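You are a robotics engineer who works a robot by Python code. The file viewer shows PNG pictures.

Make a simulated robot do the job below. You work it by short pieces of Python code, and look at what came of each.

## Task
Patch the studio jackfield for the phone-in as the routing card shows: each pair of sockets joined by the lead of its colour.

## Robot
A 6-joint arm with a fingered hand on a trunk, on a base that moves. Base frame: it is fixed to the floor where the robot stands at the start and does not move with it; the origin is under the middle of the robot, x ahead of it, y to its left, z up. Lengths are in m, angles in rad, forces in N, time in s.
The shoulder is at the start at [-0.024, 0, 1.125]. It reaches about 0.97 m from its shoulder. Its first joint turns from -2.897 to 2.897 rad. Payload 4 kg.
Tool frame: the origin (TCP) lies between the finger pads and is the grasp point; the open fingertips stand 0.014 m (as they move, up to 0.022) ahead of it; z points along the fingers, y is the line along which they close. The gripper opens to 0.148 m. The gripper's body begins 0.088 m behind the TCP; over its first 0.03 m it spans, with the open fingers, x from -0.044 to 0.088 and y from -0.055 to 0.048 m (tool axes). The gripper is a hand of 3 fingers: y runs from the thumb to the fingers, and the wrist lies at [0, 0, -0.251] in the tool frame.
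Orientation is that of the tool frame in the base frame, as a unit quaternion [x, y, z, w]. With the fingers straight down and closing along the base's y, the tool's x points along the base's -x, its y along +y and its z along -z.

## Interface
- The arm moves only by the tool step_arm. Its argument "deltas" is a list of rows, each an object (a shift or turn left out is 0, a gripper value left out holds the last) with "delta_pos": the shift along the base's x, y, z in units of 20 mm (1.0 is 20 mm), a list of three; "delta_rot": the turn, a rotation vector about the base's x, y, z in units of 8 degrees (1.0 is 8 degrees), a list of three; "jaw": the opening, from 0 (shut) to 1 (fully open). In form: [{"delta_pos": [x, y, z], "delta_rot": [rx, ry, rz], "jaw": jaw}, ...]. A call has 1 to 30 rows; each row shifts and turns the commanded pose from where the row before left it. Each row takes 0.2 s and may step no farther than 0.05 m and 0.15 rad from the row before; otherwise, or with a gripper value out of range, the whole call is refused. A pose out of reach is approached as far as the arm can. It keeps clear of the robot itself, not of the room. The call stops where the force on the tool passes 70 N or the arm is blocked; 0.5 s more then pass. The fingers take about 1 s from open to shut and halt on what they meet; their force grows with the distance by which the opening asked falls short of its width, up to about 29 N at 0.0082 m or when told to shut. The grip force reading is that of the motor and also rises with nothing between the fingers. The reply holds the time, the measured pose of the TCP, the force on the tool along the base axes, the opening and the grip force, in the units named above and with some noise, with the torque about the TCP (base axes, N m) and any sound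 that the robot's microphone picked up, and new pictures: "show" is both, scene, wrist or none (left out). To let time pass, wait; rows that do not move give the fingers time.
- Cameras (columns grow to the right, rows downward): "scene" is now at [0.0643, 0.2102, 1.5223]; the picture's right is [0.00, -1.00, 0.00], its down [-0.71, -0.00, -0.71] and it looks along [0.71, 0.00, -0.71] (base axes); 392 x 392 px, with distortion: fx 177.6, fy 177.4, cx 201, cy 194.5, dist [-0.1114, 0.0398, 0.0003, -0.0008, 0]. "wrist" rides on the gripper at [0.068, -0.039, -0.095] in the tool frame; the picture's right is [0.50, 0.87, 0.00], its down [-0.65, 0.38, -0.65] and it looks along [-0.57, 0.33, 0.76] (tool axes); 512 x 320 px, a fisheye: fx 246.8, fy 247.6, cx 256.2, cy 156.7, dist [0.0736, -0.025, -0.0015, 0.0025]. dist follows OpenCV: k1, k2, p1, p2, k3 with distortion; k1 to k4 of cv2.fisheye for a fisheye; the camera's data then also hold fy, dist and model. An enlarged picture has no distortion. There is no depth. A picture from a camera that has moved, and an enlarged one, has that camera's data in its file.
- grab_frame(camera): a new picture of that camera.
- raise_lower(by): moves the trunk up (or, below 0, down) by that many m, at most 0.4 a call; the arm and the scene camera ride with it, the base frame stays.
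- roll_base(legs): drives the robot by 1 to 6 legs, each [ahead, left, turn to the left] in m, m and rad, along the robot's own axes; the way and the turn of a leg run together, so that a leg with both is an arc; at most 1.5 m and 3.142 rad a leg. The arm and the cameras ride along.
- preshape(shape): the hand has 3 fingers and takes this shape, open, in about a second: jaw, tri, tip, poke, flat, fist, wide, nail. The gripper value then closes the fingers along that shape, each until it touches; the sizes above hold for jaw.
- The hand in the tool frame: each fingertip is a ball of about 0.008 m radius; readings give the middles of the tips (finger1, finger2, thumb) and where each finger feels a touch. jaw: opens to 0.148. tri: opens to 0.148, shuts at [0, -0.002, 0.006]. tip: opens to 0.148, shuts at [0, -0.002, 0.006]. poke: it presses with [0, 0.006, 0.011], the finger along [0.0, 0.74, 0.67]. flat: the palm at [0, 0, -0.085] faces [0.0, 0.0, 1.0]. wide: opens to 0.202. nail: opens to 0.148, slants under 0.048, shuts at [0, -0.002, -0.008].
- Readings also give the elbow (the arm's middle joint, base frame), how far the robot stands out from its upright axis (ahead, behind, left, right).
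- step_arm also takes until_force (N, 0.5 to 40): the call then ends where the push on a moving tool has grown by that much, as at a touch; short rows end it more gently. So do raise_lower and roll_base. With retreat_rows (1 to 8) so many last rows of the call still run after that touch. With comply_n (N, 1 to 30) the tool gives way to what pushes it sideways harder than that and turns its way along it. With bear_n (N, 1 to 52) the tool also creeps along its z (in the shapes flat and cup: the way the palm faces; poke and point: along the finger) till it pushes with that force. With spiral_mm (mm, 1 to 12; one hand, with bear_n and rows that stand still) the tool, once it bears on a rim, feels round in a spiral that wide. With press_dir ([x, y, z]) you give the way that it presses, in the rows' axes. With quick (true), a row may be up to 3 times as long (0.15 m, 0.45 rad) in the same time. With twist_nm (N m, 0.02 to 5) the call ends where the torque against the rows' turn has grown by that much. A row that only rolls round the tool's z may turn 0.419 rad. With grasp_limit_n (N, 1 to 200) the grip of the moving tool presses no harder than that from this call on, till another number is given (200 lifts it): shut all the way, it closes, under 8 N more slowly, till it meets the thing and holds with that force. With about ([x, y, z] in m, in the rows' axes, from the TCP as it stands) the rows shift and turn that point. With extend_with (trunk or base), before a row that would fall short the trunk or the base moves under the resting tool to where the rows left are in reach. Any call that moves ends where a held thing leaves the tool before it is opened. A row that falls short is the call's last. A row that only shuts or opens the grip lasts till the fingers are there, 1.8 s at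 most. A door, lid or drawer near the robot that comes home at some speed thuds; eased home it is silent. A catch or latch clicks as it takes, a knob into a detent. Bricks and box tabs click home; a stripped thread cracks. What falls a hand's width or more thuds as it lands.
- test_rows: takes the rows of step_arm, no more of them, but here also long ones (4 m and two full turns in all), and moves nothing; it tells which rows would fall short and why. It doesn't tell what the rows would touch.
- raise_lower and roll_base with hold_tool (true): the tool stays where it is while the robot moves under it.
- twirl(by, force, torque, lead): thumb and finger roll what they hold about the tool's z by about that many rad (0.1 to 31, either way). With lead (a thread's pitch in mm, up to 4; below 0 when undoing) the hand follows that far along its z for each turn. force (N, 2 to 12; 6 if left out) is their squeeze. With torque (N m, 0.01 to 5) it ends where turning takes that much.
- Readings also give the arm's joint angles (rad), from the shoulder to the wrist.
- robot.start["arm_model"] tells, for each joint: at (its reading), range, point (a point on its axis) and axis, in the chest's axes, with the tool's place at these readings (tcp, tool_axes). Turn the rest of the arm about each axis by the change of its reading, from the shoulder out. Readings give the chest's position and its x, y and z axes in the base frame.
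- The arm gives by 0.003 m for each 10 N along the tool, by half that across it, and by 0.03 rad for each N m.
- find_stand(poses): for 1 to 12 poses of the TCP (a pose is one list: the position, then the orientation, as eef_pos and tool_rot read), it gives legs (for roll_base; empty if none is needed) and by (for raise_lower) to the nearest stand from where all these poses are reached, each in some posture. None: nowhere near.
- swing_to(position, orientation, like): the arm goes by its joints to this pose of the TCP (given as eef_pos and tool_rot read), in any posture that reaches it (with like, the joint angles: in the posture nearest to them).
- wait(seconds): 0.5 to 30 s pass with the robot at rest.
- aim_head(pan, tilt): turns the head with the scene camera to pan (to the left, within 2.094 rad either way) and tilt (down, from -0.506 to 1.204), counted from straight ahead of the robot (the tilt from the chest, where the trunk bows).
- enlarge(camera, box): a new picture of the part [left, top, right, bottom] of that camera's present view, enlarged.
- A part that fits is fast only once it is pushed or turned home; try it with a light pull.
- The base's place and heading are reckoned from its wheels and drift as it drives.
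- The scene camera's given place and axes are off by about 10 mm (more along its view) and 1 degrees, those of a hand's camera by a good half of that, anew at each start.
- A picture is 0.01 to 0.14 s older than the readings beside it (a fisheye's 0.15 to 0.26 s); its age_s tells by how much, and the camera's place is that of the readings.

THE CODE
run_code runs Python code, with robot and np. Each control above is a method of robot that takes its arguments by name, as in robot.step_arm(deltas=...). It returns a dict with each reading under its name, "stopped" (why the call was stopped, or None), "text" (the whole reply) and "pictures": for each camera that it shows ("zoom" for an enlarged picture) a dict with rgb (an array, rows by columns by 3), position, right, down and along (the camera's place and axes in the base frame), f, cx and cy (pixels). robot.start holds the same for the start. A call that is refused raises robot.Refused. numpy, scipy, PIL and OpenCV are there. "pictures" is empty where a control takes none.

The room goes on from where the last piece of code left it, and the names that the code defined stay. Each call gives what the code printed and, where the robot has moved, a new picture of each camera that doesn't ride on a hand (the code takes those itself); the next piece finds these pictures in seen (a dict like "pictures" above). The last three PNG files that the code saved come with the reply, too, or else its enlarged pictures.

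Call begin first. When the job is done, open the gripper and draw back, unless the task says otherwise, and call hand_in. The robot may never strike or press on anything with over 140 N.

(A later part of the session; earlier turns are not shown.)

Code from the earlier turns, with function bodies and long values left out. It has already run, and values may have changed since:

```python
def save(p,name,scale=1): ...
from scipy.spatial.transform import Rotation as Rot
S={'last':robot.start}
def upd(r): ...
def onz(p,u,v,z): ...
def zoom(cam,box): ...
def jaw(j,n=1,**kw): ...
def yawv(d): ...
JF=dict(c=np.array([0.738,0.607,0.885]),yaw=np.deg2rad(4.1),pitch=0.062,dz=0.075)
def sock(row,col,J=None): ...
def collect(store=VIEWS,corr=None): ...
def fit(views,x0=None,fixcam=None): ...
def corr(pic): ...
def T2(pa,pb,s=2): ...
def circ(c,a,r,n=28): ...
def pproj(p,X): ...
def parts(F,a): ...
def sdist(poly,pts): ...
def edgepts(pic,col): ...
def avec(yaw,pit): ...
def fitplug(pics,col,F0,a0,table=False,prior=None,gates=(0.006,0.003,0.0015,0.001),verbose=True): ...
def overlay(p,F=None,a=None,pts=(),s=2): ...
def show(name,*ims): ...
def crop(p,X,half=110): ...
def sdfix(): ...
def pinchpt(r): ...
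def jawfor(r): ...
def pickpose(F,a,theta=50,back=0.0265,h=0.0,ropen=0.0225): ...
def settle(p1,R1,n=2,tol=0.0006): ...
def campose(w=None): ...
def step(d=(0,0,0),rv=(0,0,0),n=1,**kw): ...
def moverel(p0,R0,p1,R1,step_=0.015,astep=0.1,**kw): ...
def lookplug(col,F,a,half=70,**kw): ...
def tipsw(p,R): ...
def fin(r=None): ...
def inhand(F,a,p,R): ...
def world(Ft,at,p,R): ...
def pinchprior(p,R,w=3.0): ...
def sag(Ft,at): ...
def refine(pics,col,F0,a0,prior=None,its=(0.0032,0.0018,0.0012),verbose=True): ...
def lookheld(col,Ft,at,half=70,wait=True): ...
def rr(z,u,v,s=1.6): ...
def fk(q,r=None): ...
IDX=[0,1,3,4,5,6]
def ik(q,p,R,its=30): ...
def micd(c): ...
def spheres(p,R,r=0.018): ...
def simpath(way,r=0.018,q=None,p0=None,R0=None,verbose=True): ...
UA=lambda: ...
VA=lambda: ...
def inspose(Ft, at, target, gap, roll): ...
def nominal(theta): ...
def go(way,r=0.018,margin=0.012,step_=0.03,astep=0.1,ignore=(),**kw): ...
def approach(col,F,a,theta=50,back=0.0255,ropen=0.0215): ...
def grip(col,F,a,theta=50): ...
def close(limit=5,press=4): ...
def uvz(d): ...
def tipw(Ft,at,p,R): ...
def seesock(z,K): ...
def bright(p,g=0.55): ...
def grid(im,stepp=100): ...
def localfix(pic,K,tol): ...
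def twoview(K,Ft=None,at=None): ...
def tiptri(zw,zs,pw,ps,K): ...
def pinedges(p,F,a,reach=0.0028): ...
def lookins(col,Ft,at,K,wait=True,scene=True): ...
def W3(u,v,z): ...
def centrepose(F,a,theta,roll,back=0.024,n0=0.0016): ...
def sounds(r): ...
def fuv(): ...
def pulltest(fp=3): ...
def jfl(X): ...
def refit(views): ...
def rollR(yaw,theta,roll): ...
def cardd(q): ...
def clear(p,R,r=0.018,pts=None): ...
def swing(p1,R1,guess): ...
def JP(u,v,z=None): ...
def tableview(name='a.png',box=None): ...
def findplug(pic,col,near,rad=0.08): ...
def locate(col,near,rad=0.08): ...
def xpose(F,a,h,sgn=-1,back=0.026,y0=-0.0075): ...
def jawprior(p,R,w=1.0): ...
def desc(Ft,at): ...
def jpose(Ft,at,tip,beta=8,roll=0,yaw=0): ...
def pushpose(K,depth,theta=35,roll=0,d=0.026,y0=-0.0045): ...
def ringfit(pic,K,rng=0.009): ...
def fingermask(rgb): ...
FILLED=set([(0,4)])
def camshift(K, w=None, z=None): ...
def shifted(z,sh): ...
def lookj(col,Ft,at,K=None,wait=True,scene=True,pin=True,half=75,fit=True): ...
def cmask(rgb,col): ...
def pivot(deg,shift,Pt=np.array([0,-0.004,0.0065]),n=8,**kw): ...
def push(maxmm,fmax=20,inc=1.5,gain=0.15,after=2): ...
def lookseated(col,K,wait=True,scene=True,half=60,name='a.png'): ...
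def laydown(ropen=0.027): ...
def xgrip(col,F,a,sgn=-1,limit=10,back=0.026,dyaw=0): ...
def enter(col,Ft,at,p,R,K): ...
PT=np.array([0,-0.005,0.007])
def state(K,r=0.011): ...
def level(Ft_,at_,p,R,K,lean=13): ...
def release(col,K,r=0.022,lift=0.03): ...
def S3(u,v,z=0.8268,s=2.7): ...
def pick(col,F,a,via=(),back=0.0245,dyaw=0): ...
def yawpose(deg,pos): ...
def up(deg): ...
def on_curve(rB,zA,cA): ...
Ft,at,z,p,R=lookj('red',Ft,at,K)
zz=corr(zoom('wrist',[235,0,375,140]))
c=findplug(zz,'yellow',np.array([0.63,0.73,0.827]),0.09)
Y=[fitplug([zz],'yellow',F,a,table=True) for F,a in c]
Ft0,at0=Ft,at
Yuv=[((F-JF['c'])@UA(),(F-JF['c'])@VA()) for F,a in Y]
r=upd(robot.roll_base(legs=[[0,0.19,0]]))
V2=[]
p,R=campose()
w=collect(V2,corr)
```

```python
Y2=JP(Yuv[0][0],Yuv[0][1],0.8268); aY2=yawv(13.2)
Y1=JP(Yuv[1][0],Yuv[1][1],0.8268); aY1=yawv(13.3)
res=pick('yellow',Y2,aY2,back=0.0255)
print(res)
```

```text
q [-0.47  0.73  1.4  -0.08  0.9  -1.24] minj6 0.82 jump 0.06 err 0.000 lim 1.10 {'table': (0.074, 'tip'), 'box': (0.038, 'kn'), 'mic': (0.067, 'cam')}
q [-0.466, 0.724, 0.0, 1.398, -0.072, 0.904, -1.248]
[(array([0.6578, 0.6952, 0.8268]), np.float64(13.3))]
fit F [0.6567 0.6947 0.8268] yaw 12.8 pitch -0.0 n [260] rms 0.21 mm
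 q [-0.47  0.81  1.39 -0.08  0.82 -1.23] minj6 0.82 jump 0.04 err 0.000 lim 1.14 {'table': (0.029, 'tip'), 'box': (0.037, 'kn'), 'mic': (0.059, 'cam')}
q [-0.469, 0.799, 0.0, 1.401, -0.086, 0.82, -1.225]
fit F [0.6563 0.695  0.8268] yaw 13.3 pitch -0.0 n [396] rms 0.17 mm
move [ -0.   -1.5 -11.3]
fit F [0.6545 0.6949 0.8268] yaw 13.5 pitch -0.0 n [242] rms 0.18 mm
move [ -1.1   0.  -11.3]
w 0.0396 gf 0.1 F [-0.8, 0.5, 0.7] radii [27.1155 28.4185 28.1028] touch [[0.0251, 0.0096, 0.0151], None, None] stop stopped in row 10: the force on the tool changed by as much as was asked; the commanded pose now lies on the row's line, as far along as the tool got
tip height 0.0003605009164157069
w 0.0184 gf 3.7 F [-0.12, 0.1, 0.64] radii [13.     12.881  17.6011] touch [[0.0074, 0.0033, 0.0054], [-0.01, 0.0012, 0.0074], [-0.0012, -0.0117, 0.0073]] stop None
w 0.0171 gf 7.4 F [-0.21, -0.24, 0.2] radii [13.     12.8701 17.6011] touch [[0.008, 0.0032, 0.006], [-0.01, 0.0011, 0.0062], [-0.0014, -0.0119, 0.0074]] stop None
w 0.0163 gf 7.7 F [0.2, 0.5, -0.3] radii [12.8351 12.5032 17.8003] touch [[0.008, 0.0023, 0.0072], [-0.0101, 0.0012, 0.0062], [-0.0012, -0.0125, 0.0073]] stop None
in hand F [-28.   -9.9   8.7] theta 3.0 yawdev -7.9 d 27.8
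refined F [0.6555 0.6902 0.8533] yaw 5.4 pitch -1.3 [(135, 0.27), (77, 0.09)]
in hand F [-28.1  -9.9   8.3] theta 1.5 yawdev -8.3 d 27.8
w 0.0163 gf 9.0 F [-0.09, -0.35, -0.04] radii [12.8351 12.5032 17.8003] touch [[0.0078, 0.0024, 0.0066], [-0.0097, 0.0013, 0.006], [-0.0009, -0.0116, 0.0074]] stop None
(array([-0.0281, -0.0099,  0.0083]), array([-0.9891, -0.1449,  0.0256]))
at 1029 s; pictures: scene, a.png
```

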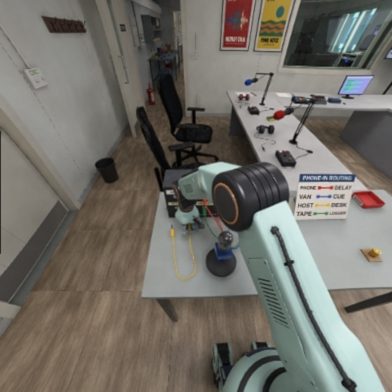

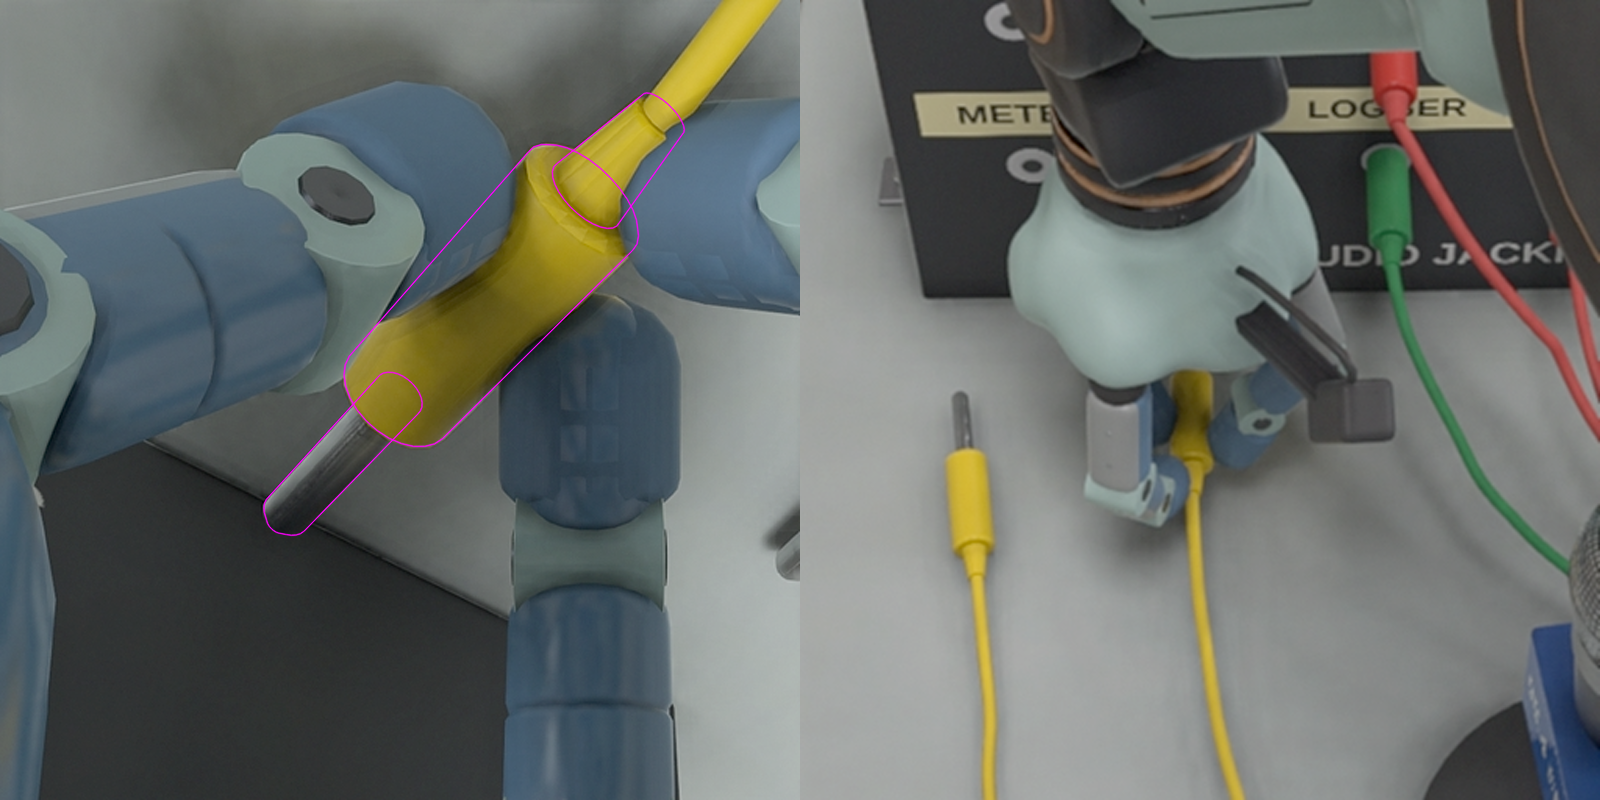

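```python
Ft,at=res; K=(0,2)
def plugclear(p,R,r=0.011,skip=None):
    best=(9,)
    L=spheres(np.array(p,float),R,r); D=dict()
    ex=[]
    for i in range(3):
        for j in range(4):
            a_,b_=L[5*i+j],L[5*i+j+1]
            ex.append((a_[0]+'+',(a_[1]+b_[1])/2,(a_[2]+b_[2])/2))
    for n,c,rr in L+ex:
        for k in FILLED:
            if k==skip: continue
            d=c-sock(*k); t=np.clip(d@UA(),-0.052,0); dd=np.linalg.norm(d-UA()*t)-rr-0.0075
            if dd<best[0]: best=(round(float(dd),4),n,k)
    return best
p,R=campose()
for roll in (0,-8):
    pj,Rj=jpose(Ft,at,sock(*K)+W3(-12,0,0),beta=8,roll=roll)
    ok,c,q=simpath([(pj,Rj)],0.012,p0=p,R0=R); print(roll,c,plugclear(pj,Rj,0.012))
    for lean,uu in ((10,-52),(24,-50),(24,-43),(31,-43),(31,-30)):
        l0=np.rad2deg(np.arcsin(Rj.apply([0,0,1])@UA())); R1=Rot.from_rotvec(-VA()*np.deg2rad(lean-l0))*Rj; p1=sock(*K)+W3(uu,0,0)-R1.apply(PT)
        q1,e,pts=ik(q,p1,R1); print(lean,uu,q1[IDX].round(2),{k:v for k,v in clear(p1,R1,0.011,pts).items() if k in('box','mic')},plugclear(p1,R1),plugclear(p1,R1,0.022))
```

```text
q [-0.47  0.7   1.5  -0.21  0.68 -1.11] minj6 0.68 jump 0.08 err 0.000 lim 1.06 {'table': (0.044, 'tip'), 'box': (0.026, 'kn'), 'mic': (0.058, 'cam')}
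0 {'table': (0.044, 'tip'), 'box': (0.026, 'kn'), 'mic': (0.058, 'cam'), 'card': (0.458, 'kn'), 'cap': (0.736, 'cam')} (0.0164, 'prox+', (1, 3))
10 -52 [-0.46  0.72  1.44 -0.2   0.71 -1.13] {'box': (0.009, 'kn'), 'mic': (0.077, 'cam')} (0.0083, 'prox', (1, 3)) (0.0071, 'prox', (1, 3))
24 -50 [-0.5   0.65  1.67 -0.67  0.41 -0.66] {'box': (0.019, 'kn'), 'mic': (0.056, 'cam')} (0.0152, 'prox', (1, 3)) (0.0141, 'prox', (1, 3))
24 -43 [-0.5   0.66  1.65 -0.65  0.42 -0.69] {'box': (0.012, 'kn'), 'mic': (0.06, 'cam')} (0.0117, 'prox', (1, 3)) (0.0106, 'prox', (1, 3))
31 -43 [-0.52  0.64  1.75 -1.14  0.34 -0.19] {'box': (0.019, 'kn'), 'mic': (0.051, 'cam')} (0.0166, 'prox', (1, 3)) (0.0156, 'prox', (1, 3))
31 -30 [-0.51  0.66  1.7  -1.07  0.35 -0.27] {'box': (0.006, 'kn'), 'mic': (0.06, 'cam')} (0.0109, 'prox+', (1, 3)) (0.0101, 'prox', (1, 3))
 q [-0.53  0.75  1.42 -0.38  0.81 -0.95] minj6 0.80 jump 0.10 err 0.000 lim 1.14 {'table': (0.038, 'tip'), 'box': (0.025, 'kn'), 'mic': (0.06, 'cam')}
-8 {'table': (0.038, 'tip'), 'box': (0.025, 'kn'), 'mic': (0.06, 'cam'), 'card': (0.464, 'kn'), 'cap': (0.741, 'cam')} (0.0251, 'kn+', (1, 3))
10 -52 [-0.51  0.77  1.36 -0.37  0.84 -0.98] {'box': (0.008, 'kn'), 'mic': (0.087, 'cam')} (0.0154, 'kn+', (1, 3)) (0.0136, 'kn+', (1, 3))
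24 -50 [-0.56  0.69  1.59 -0.78  0.59 -0.53] {'box': (0.017, 'kn'), 'mic': (0.067, 'cam')} (0.02, 'kn+', (1, 3)) (0.0183, 'kn+', (1, 3))
24 -43 [-0.55  0.7   1.57 -0.77  0.6  -0.55] {'box': (0.01, 'kn'), 'mic': (0.071, 'cam')} (0.0177, 'kn+', (1, 3)) (0.0159, 'kn+', (1, 3))
31 -43 [-0.58  0.69  1.67 -1.09  0.53 -0.21] {'box': (0.016, 'kn'), 'mic': (0.062, 'cam')} (0.0212, 'kn+', (1, 3)) (0.0196, 'kn+', (1, 3))
31 -30 [-0.57  0.71  1.62 -1.05  0.54 -0.26] {'box': (0.003, 'kn'), 'mic': (0.07, 'cam')} (0.018, 'kn+', (1, 3)) (0.0163, 'kn+', (1, 3))
at 1029 s; pictures: none, as the robot has not moved
```

```python
w4=jpose(Ft,at,sock(*K)+W3(-30,4,-5),beta=8,roll=-5)
pj,Rj=jpose(Ft,at,sock(*K)+W3(-12,0,0),beta=8,roll=-5)
ok=go([w4,(pj,Rj)],0.012,step_=0.010,astep=0.05,until_force=3); print(ok); fin()
Ft,at,z,p,R=lookj('yellow',Ft,at,K)
```

```text
q [-0.53  0.71  1.52 -0.34  0.72 -0.96] minj6 0.72 jump 0.10 err 0.000 lim 1.05 {'table': (0.036, 'tip'), 'box': (0.044, 'kn'), 'mic': (0.055, 'cam')}
 q [-0.51  0.73  1.45 -0.32  0.76 -1.  ] minj6 0.74 jump 0.03 err 0.000 lim 1.08 {'table': (0.058, 'tip'), 'box': (0.026, 'kn'), 'mic': (0.068, 'cam')}
q [-0.51, 0.73, 0.0, 1.44, -0.318, 0.777, -1.004]
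True
w 0.017 gf 10.3 F [-1.4, 0.1, -1.4] radii [10.3276 10.3228 17.6011] touch [[0.0049, 0.0029, 0.006], [-0.0066, 0.0016, 0.0051], [-0.0016, -0.013, 0.0077]] stop None
cam shift [ 0.2 -0.2  0.2] [((0, 2), 3312)] [0.]
refined F [0.6857 0.6842 0.8967] yaw -2.4 pitch 7.7 [(222, 0.11), (67, 0.07)]
in hand F [-28.9 -12.9   8.6] theta 2.2 yawdev -14.0 d 28.1
TIP-sock uvz [-7.6 -4.6  2.6] front [-36.6  -1.6  -1.3] axis [ 0.9857 -0.1015  0.1344]
at 1032 s; pictures: scene, a.png
```

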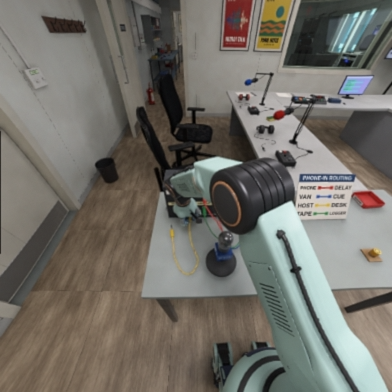

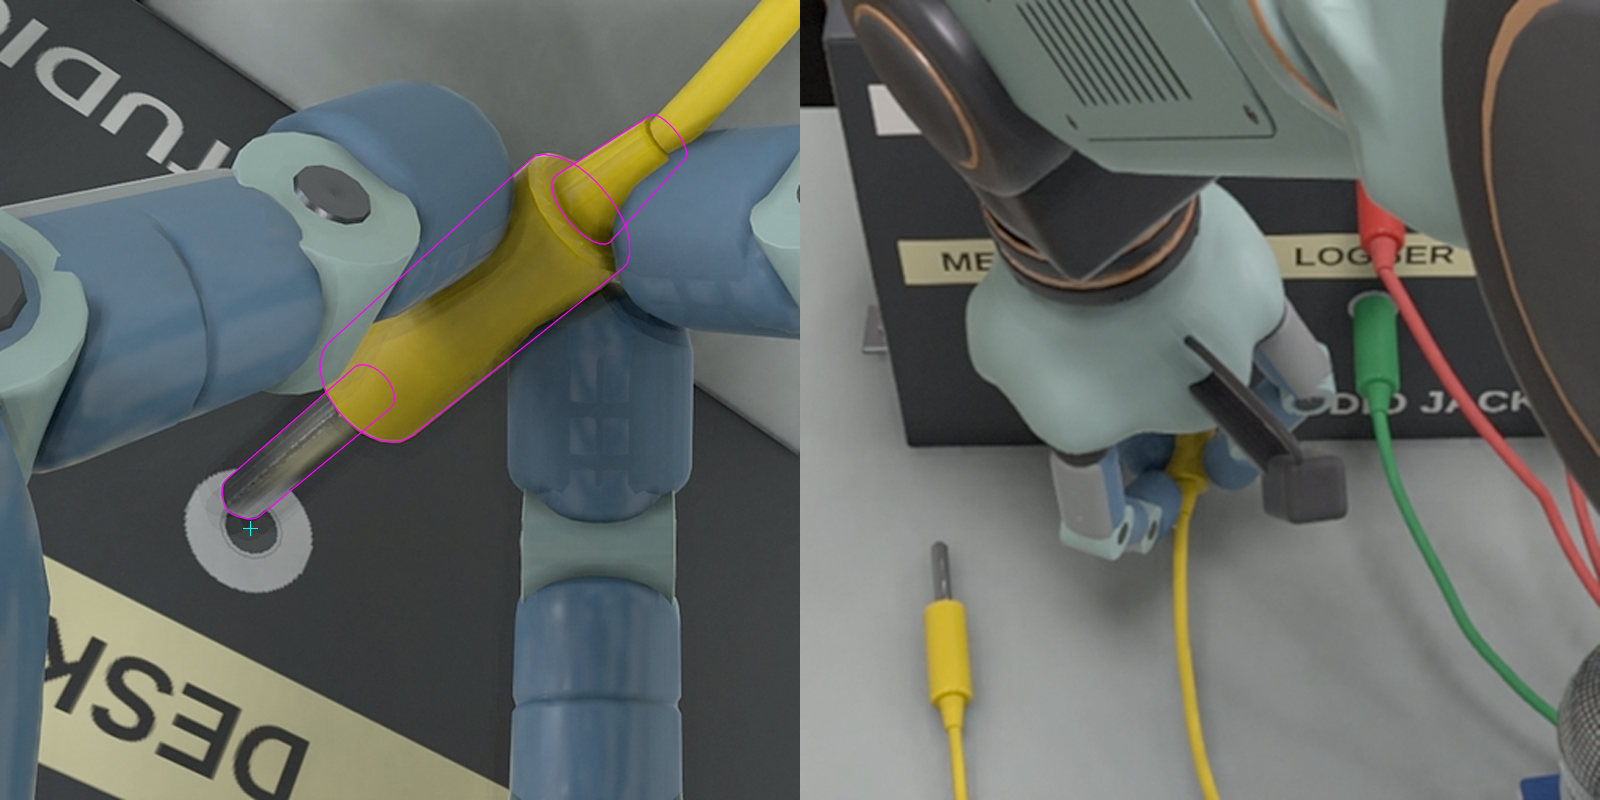

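```python
pj,Rj=jpose(Ft,at,sock(*K)+W3(-10,0,0),beta=8,roll=-5,yaw=-1)
moverel(p,R,pj,Rj,0.003,0.03,until_force=3); fin()
Ft,at,z,p,R=lookj('yellow',Ft,at,K); state(K); print(plugclear(p,R))
```

```text
w 0.0169 gf 10.0 F [0.1, 0.6, 0.2] radii [10.3276 10.3228 17.6011] touch [[0.0051, 0.0035, 0.0061], [-0.0054, 0.0012, 0.0052], [-0.0009, -0.0137, 0.007]] stop None
cam shift [ 0.  -0.8 -0.3] [((0, 2), 3879)] [0.]
refined F [0.6825 0.6859 0.8945] yaw 2.3 pitch 8.2 [(221, 0.11), (50, 0.08)]
in hand F [-29.  -12.9   8.7] theta 2.2 yawdev -14.1 d 28.2
TIP-sock uvz [-10.6  -0.3   0.6] front [-39.8   0.3  -3.6] axis [ 0.9895 -0.0204  0.1429]
pinch [-69.6   2.3  -7. ] lean 10.2 {'box': (0.029, 'kn'), 'mic': (0.071, 'cam')} j6 0.744 F [ 0.1  0.1 -0.6]
(0.0225, 'prox', (1, 3))
at 1034 s; pictures: scene, a.png
```

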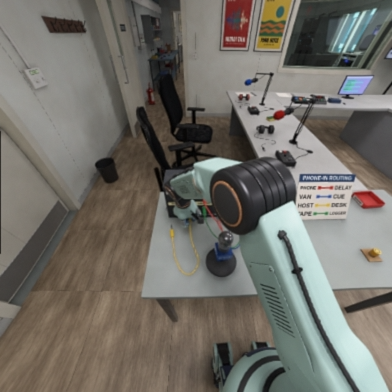

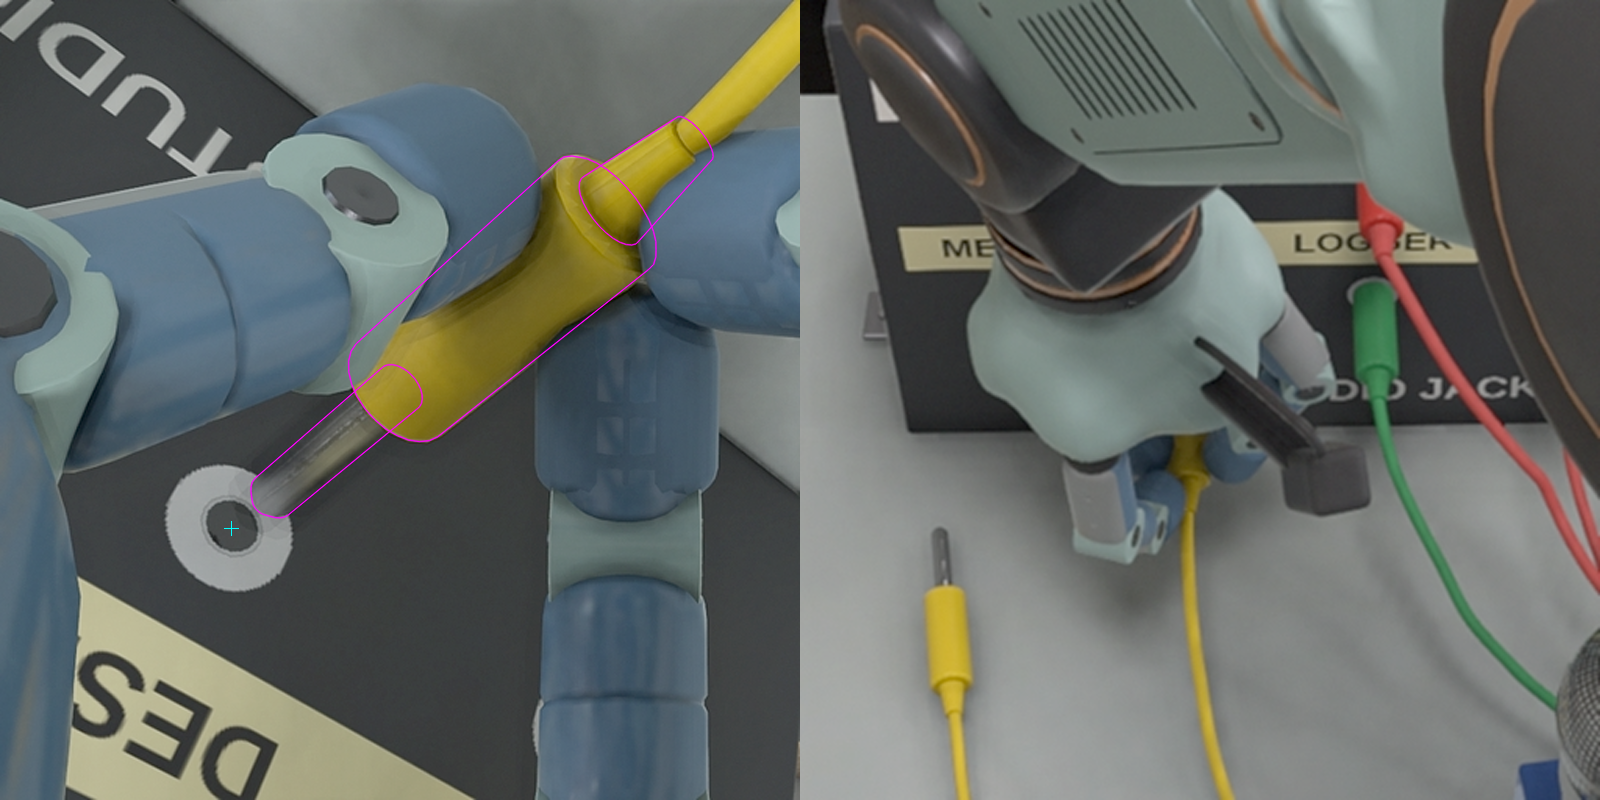

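```python
Ft_,at_,p,R=enter('yellow',Ft,at,p,R,K)
state(K); print(plugclear(p,R))
```

```text
cam shift [ 0.6 -1.5  0.3] [((0, 2), 3490)] [0.]
in hand F [-29.  -12.9   8.7] theta 2.2 yawdev -14.1 d 28.2
TIP-sock uvz [-3.9 -1.1 -0.9] front [-33.1  -0.5  -5.2] axis [ 0.9894 -0.0188  0.1443]
w 0.0167 gf 10.0 F [-0.5, -0.2, -0.3] radii [10.3276  9.7591 17.6011] touch [[0.0058, 0.0028, 0.0062], [-0.0059, 0.0007, 0.0048], [-0.0009, -0.0131, 0.007]] stop None
cam shift [ 0.2 -1.7 -0.4] [((0, 2), 3248)] [0.]
in hand F [-29. -14.   9.] theta 1.9 yawdev -16.4 d 27.9
TIP-sock uvz [ 5.6 -0.8  2.1] front [-23.5   1.   -2.4] axis [ 0.9865 -0.0607  0.1519]
[-1.1 -0.5 -0.2]
pinch [-53.8   5.2  -5.6] lean 10.2 {'box': (0.013, 'kn'), 'mic': (0.084, 'cam')} j6 0.78 F [-1.1 -0.5 -0.2]
(0.0185, 'prox', (1, 3))
at 1039 s; pictures: scene, a.png
```

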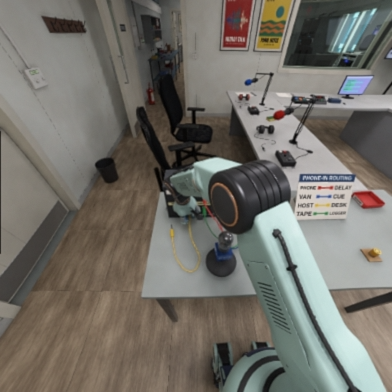

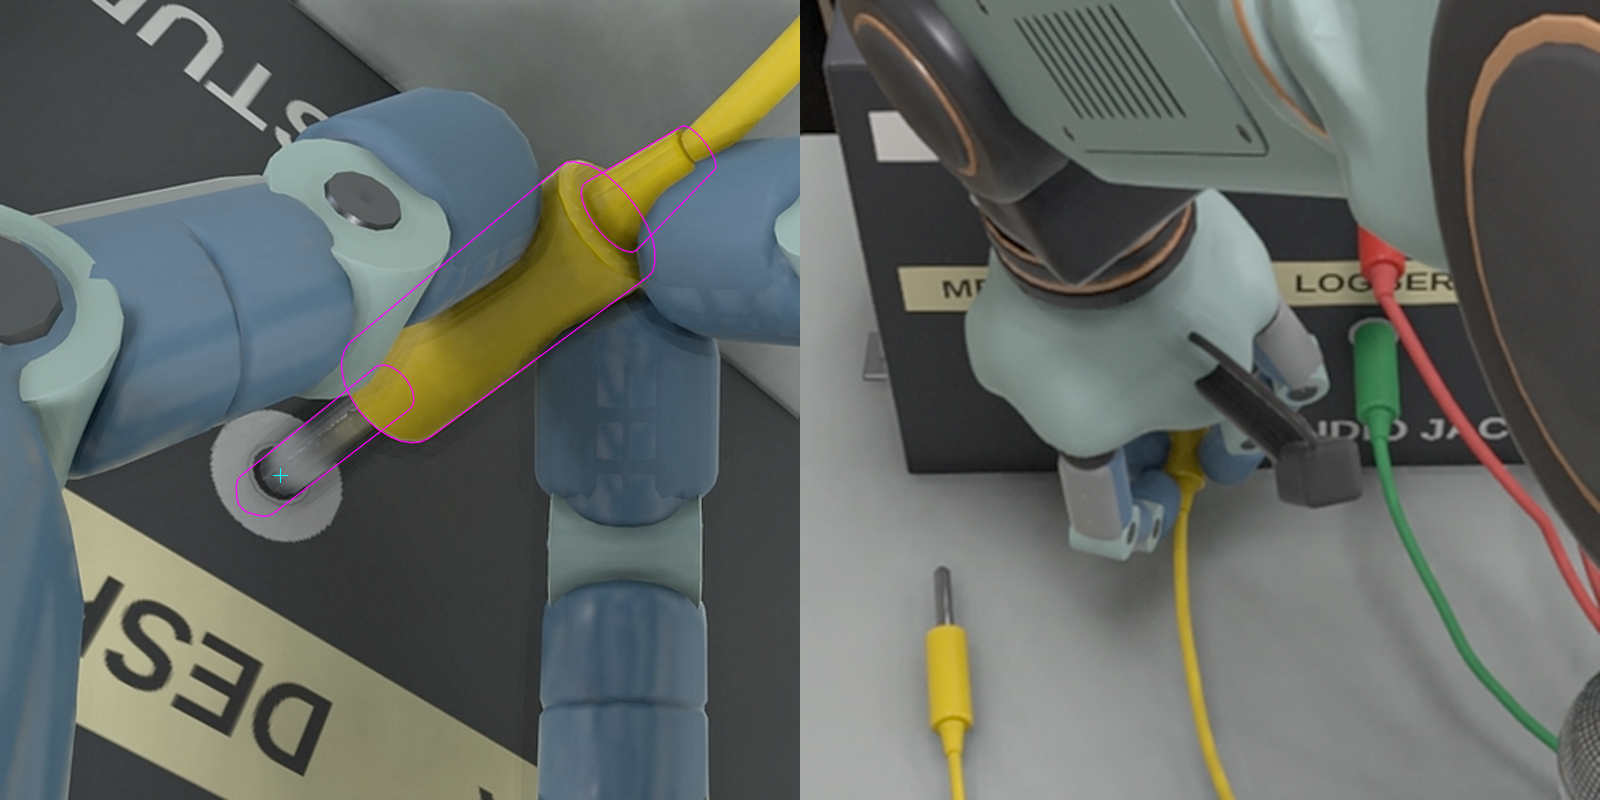

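```python
step(W3(1.5,-0.5,0.5),n=3,until_force=2.5)
level(Ft_,at_,p,R,K)
jaw(0.0,3,grasp_limit_n=14)
push(6,fmax=12); state(K); print(plugclear(*campose()))
Ft_,at_,z,p,R=lookj('yellow',Ft_,at_,K,pin=False,fit=False)
```

```text
pinch off [-51.1   2.7  -6.7]
w 0.0155 gf 10.0 F [-4.0, -0.36, -1.25] radii [10.36    9.9905 17.6011] touch [[0.006, 0.0029, 0.006], [-0.005, 0.001, 0.0089], [-0.0017, -0.012, 0.007]] stop None
pinch [-51.2   3.7   0.3] lean 22.9 {'box': (0.021, 'kn'), 'mic': (0.066, 'cam')} j6 0.539 F [-4.  -0.1 -1.2]
1.5 [-4.3  0.5 -1. ] gf 14.1 w 0.0157 [] 
3.0 [-4.6  0.7  0.1] gf 14.0 w 0.0157 [] 
4.5 [-5.6  0.1 -0.1] gf 13.7 w 0.0157 [] 
6.0 [-4.6  0.5 -0.5] gf 14.0 w 0.0157 [] 
pinch [-46.4   3.7   0.7] lean 22.9 {'box': (0.016, 'kn'), 'mic': (0.069, 'cam')} j6 0.546 F [-4.6  0.5 -0.5]
(0.0181, 'kn+', (1, 3))
no rings
in hand F [-29. -14.   9.] theta 1.9 yawdev -16.4 d 27.9
TIP-sock uvz [ 9.6 -0.2 21.6] front [-17.8   1.5  10.8] axis [ 0.9294 -0.0567  0.3647]
at 1051 s; pictures: scene, a.png
```

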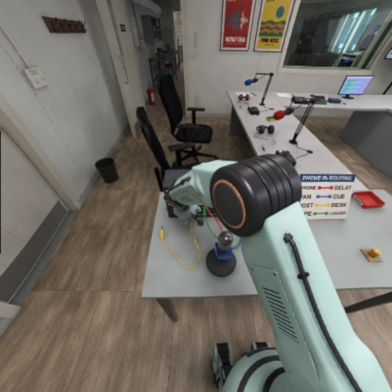

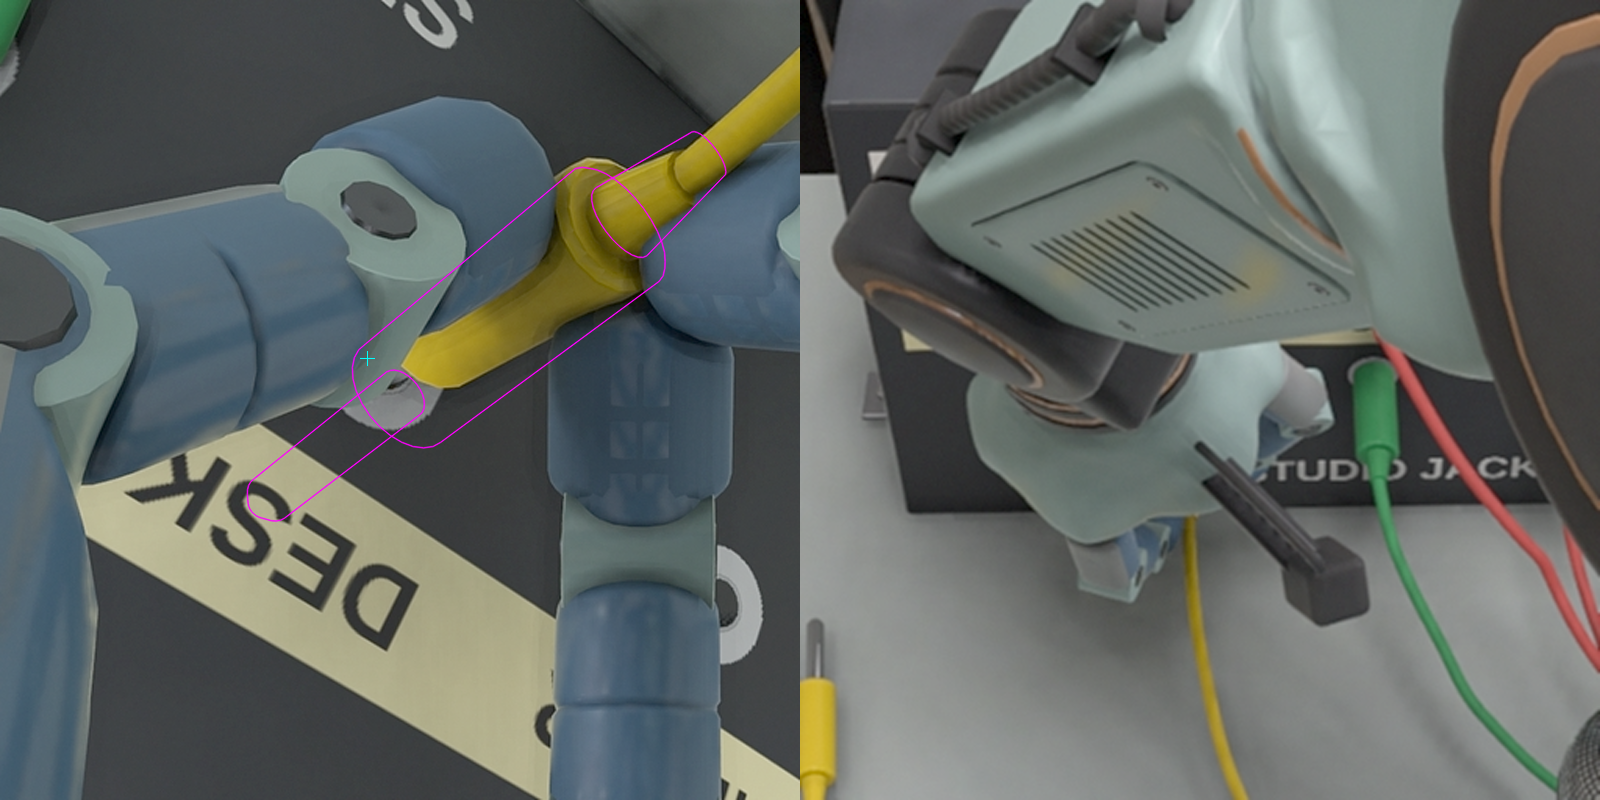

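```python
pivot(9,W3(0,0,0),PT,until_force=6); fin(); state(K)
jaw(0.0,3,grasp_limit_n=18)
sn=push(23,fmax=17); state(K); fin()
Ft_,at_,z,p,R=lookj('yellow',Ft_,at_,K,pin=False,fit=False)
tableview('t.png',[130,190,250,310])
```

```text
w 0.0161 gf 14.2 F [-3.6, -0.6, -1.5] radii [ 8.9939  9.0609 17.3072] touch [[0.004, 0.0026, 0.0051], [-0.0057, 0.0005, 0.0099], [-0.0001, -0.0139, 0.0069]] stop None
pinch [-46.2   3.8  -0.1] lean 31.7 {'box': (0.024, 'kn'), 'mic': (0.056, 'cam')} j6 0.457 F [-3.6 -0.4 -1.5]
1.5 [-6.8 -0.4 -0.4] gf 18.2 w 0.0161 [] 
3.0 [-9.4 -0.9  0.4] gf 17.9 w 0.0158 [] 
4.5 [-15.3  -0.9  -0.4] gf 18.2 w 0.0157 [] 
6.0 [-14.1   0.5  -0.4] gf 18.0 w 0.0157 [] 
7.5 [-15.6  -0.5   1.4] gf 18.6 w 0.0158 [] 
9.0 [-16.6  -1.    1.2] gf 18.4 w 0.0165 [] 
10.5 [-11.8  -0.5   1. ] gf 18.2 w 0.016 [] 
12.0 [-9.8  0.7 -0.4] gf 18.3 w 0.016 [] 
13.5 [-11.5  -0.3   0.4] gf 18.3 w 0.016 [] 
15.0 [-10.2   0.8  -0.1] gf 18.0 w 0.0159 ['heard: snap'] 
16.5 [-11.4  -0.8  -1.2] gf 17.6 w 0.0158 [] 
18.0 [-15.1   0.7   0.4] gf 17.9 w 0.0161 [] 
pinch [-31.1   2.5   1.5] lean 31.7 {'box': (0.008, 'kn'), 'mic': (0.066, 'cam')} j6 0.463 F [-15.1   0.7   0.4]
w 0.0161 gf 17.9 F [-15.1, -0.23, 0.45] radii [ 9.9489  7.1281 16.7027] touch [[0.0036, 0.0026, 0.0053], [-0.0024, 0.0022, 0.0097], [-0.0002, -0.0131, 0.0073]] stop None
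cam shift [ 0.4 -0.7 -0.2] [((0, 1), 4174)] [0.]
in hand F [-29. -14.   9.] theta 1.9 yawdev -16.4 d 27.9
TIP-sock uvz [21.5 -2.  30.6] front [-4.  -0.4 15.7] axis [ 0.8616 -0.056   0.5044]
at 1067 s; pictures: scene, a.png, t.png
```

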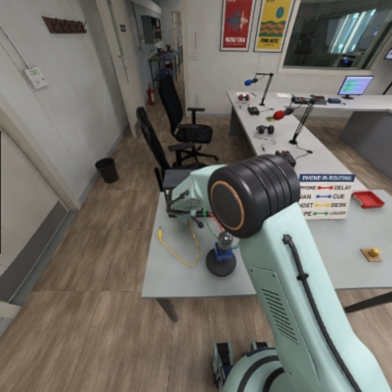

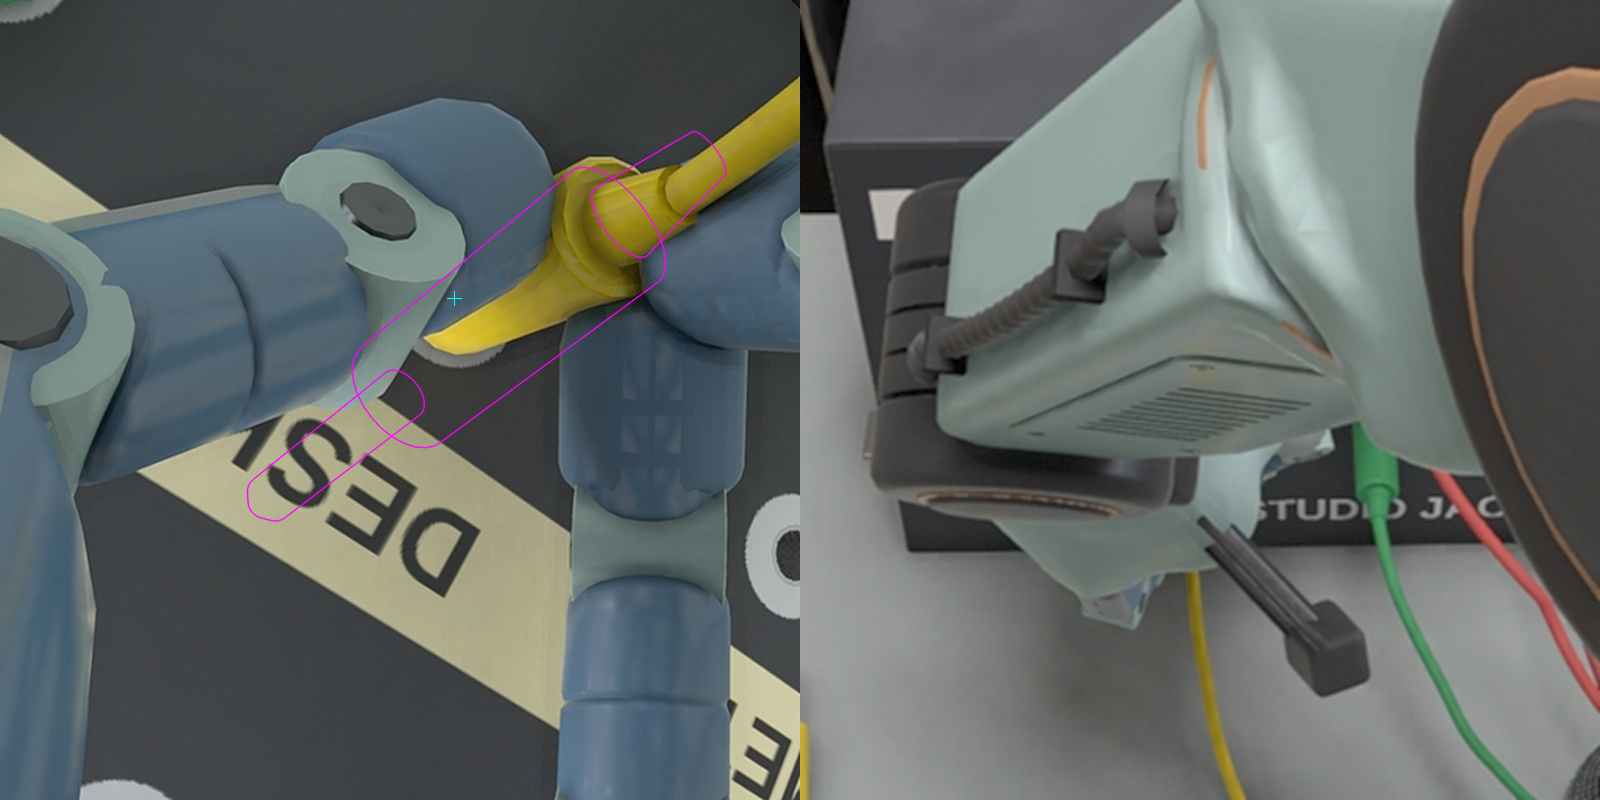

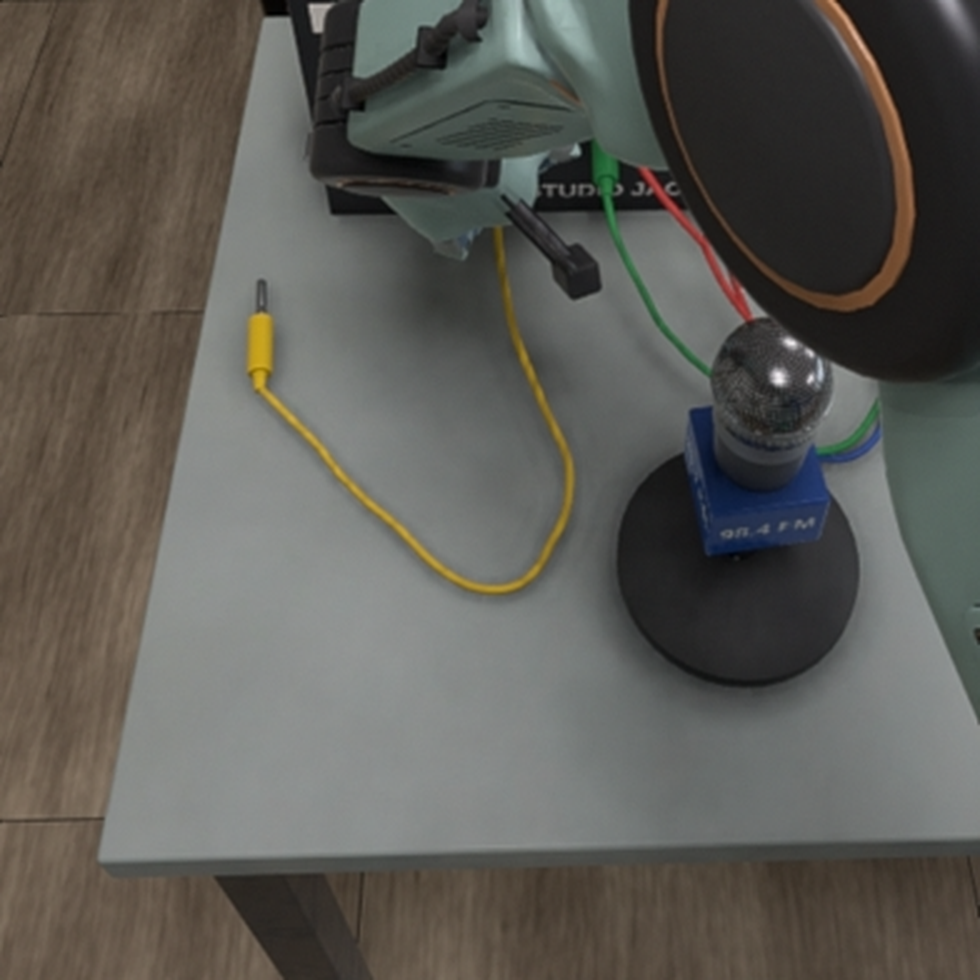

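```python
pulltest(2.5); step(W3(0.6,0,0)); jaw(jawfor(0.022),3,grasp_limit_n=5); fin()
p,R=campose(); zax=R.apply([0,0,1])
way=[(p-zax*0.018+W3(0,0,6),R),(p-zax*0.036+W3(-8,14,14),R),(p-zax*0.036+W3(-25,40,30),Rot.from_rotvec(VA()*np.deg2rad(15))*R)]
pp,RR=p,R
for p1,R1 in way:
    print([plugclear(pp+(p1-pp)*t,Rot.from_rotvec((R1*RR.inv()).as_rotvec()*t)*RR,0.022,skip=K) for t in (0.33,0.66,1)]); pp,RR=p1,R1
```

```text
pull [-9.7 -1.4  0.4] []
pull [-8.5 -1.7 -1. ] []
pull [-4.5  0.6  0.7] []
pull [-0.8  2.2  1.8] []
pull [3.  0.7 0.5] []
w 0.0289 gf 0.0 F [-0.16, 0.12, -0.11] radii [21.5585 21.0772 21.346 ] touch None stop None
[(0.0131, 'kn+', (1, 3)), (0.0101, 'kn', (1, 3)), (0.008, 'kn', (1, 3))]
[(0.0133, 'kn', (1, 3)), (0.0209, 'kn', (1, 3)), (0.0301, 'kn', (1, 3))]
[(0.0402, 'kn', (1, 3)), (0.0504, 'kn', (1, 3)), (0.0608, 'kn', (1, 3))]
at 1074 s; pictures: scene
```

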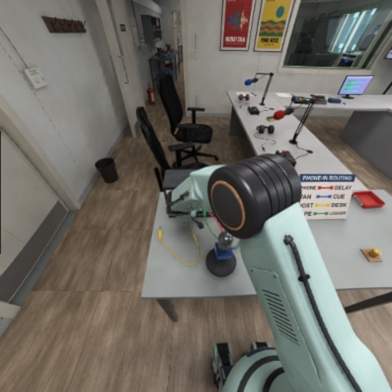

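```python
ok=go(way,0.022,step_=0.006,astep=0.05,until_force=3,margin=0.0)
out=lookseated('yellow',K)
z=tableview('t.png',[130,190,250,310])
```

```text
q [-0.57  0.62  1.71 -1.09  0.48 -0.3 ] minj6 0.47 jump 0.03 err 0.000 lim 0.85 {'table': (0.071, 'tip'), 'box': (0.015, 'kn'), 'mic': (0.064, 'cam')}
 q [-0.62  0.57  1.73 -1.04  0.53 -0.32] minj6 0.50 jump 0.03 err 0.000 lim 0.83 {'box': (0.028, 'mid'), 'mic': (0.069, 'cam')}
 q [-0.62  0.61  1.5  -0.46  0.77 -0.89] minj6 0.57 jump 0.19 err 0.000 lim 0.89 {'box': (0.038, 'kn'), 'mic': (0.077, 'cam')}
q [-0.621, 0.607, 0.0, 1.503, -0.463, 0.773, -0.883]
Traceback (most recent call last):
  File "code75", line 8, in lookseated
    S0=sock(*K); w=grab('wrist'); z=wzoom(S0-UA()*0.02,half,w); p,R=campose(z); FILLED.add(K); sh=camshift(K,w); z=shifted(corr(z),sh); p=p+sh
                                                                                                  ~~~~~~~~^^^^^
  File "code70", line 16, in camshift
    zz=corr(wzoom(X,43,w)); Xs,s_=ringfit(zz,k,0.007)
                                  ~~~~~~~^^^^^^^^^^^^
  File "code69", line 12, in ringfit
    c=[(sc(best[0]+i*st,best[1]+j*st,w),best[0]+i*st,best[1]+j*st) for i in range(-n,n+1) for j in range(-n,n+1)]; m=max(c); best=m[1:]
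        ~~^^^^^^^^^^^^^^^^^^^^^^^^^^^^^
  File "code69", line 9, in sc
    return np.clip(f(RR-w)-f(RR+w),-10,45).sum()+0.5*np.clip(f(0.0042+w)-f(0.0042-w),-10,45).sum()
                     ~~^~
TypeError: unsupported operand type(s) for -: 'scipy.spatial.transform._rotation.Rotation' and 'float'
at 1079 s; pictures: scene, 1852_zoom.png, 1853_zoom.png
```

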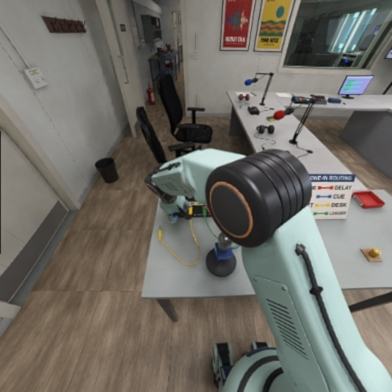

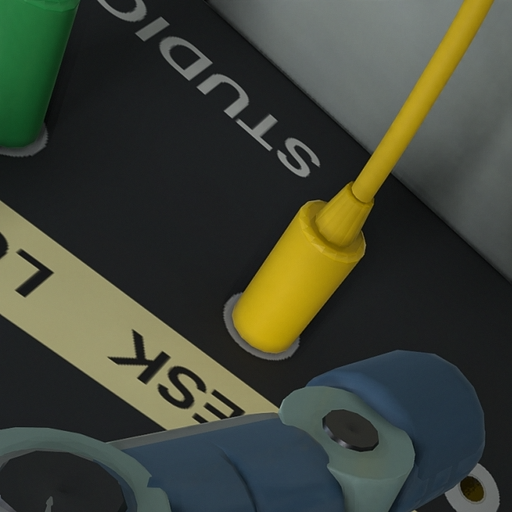

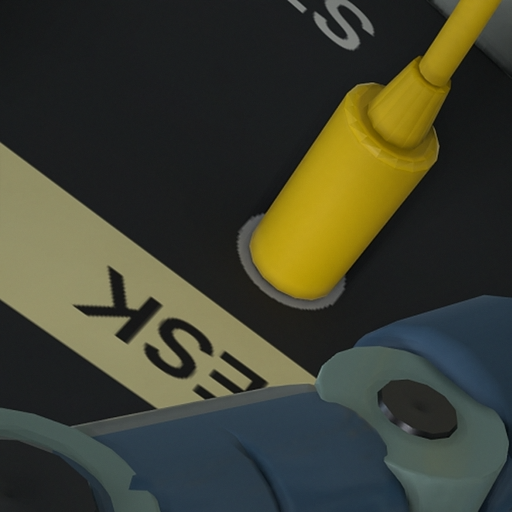

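```python
RR=0.00915
out=lookseated('yellow',K)
z=tableview('t.png',[130,190,250,310])
Fy=onz(z,260/2.5,315/2.5,0.8268); Ry_=onz(z,259/2.5,372/2.5,0.8268); print(Fy,Ry_,uvz(Fy-JP(0,0,0.82)))
print('edge',uvz(onz(z,205/2.5,290/2.5,0.8195)-JP(0,0,0.82)))
```

```text
cam shift [ 1.7 -1.1  0.4] [((0, 2), 2287), ((0, 1), 3140), ((1, 1), 4302)] [0.1 0.3 0.2]
front [-1.5  0.2  0.6] depth 28.0 (scan 28.7) axis [ 1.     -0.0074  0.0008]
[0.6364 0.83   0.8268] [0.5981 0.8223 0.8268] [-77.  243.    6.8]
edge [-53.7 281.3  -0.5]
at 1079 s; pictures: scene, a.png, t.png
```

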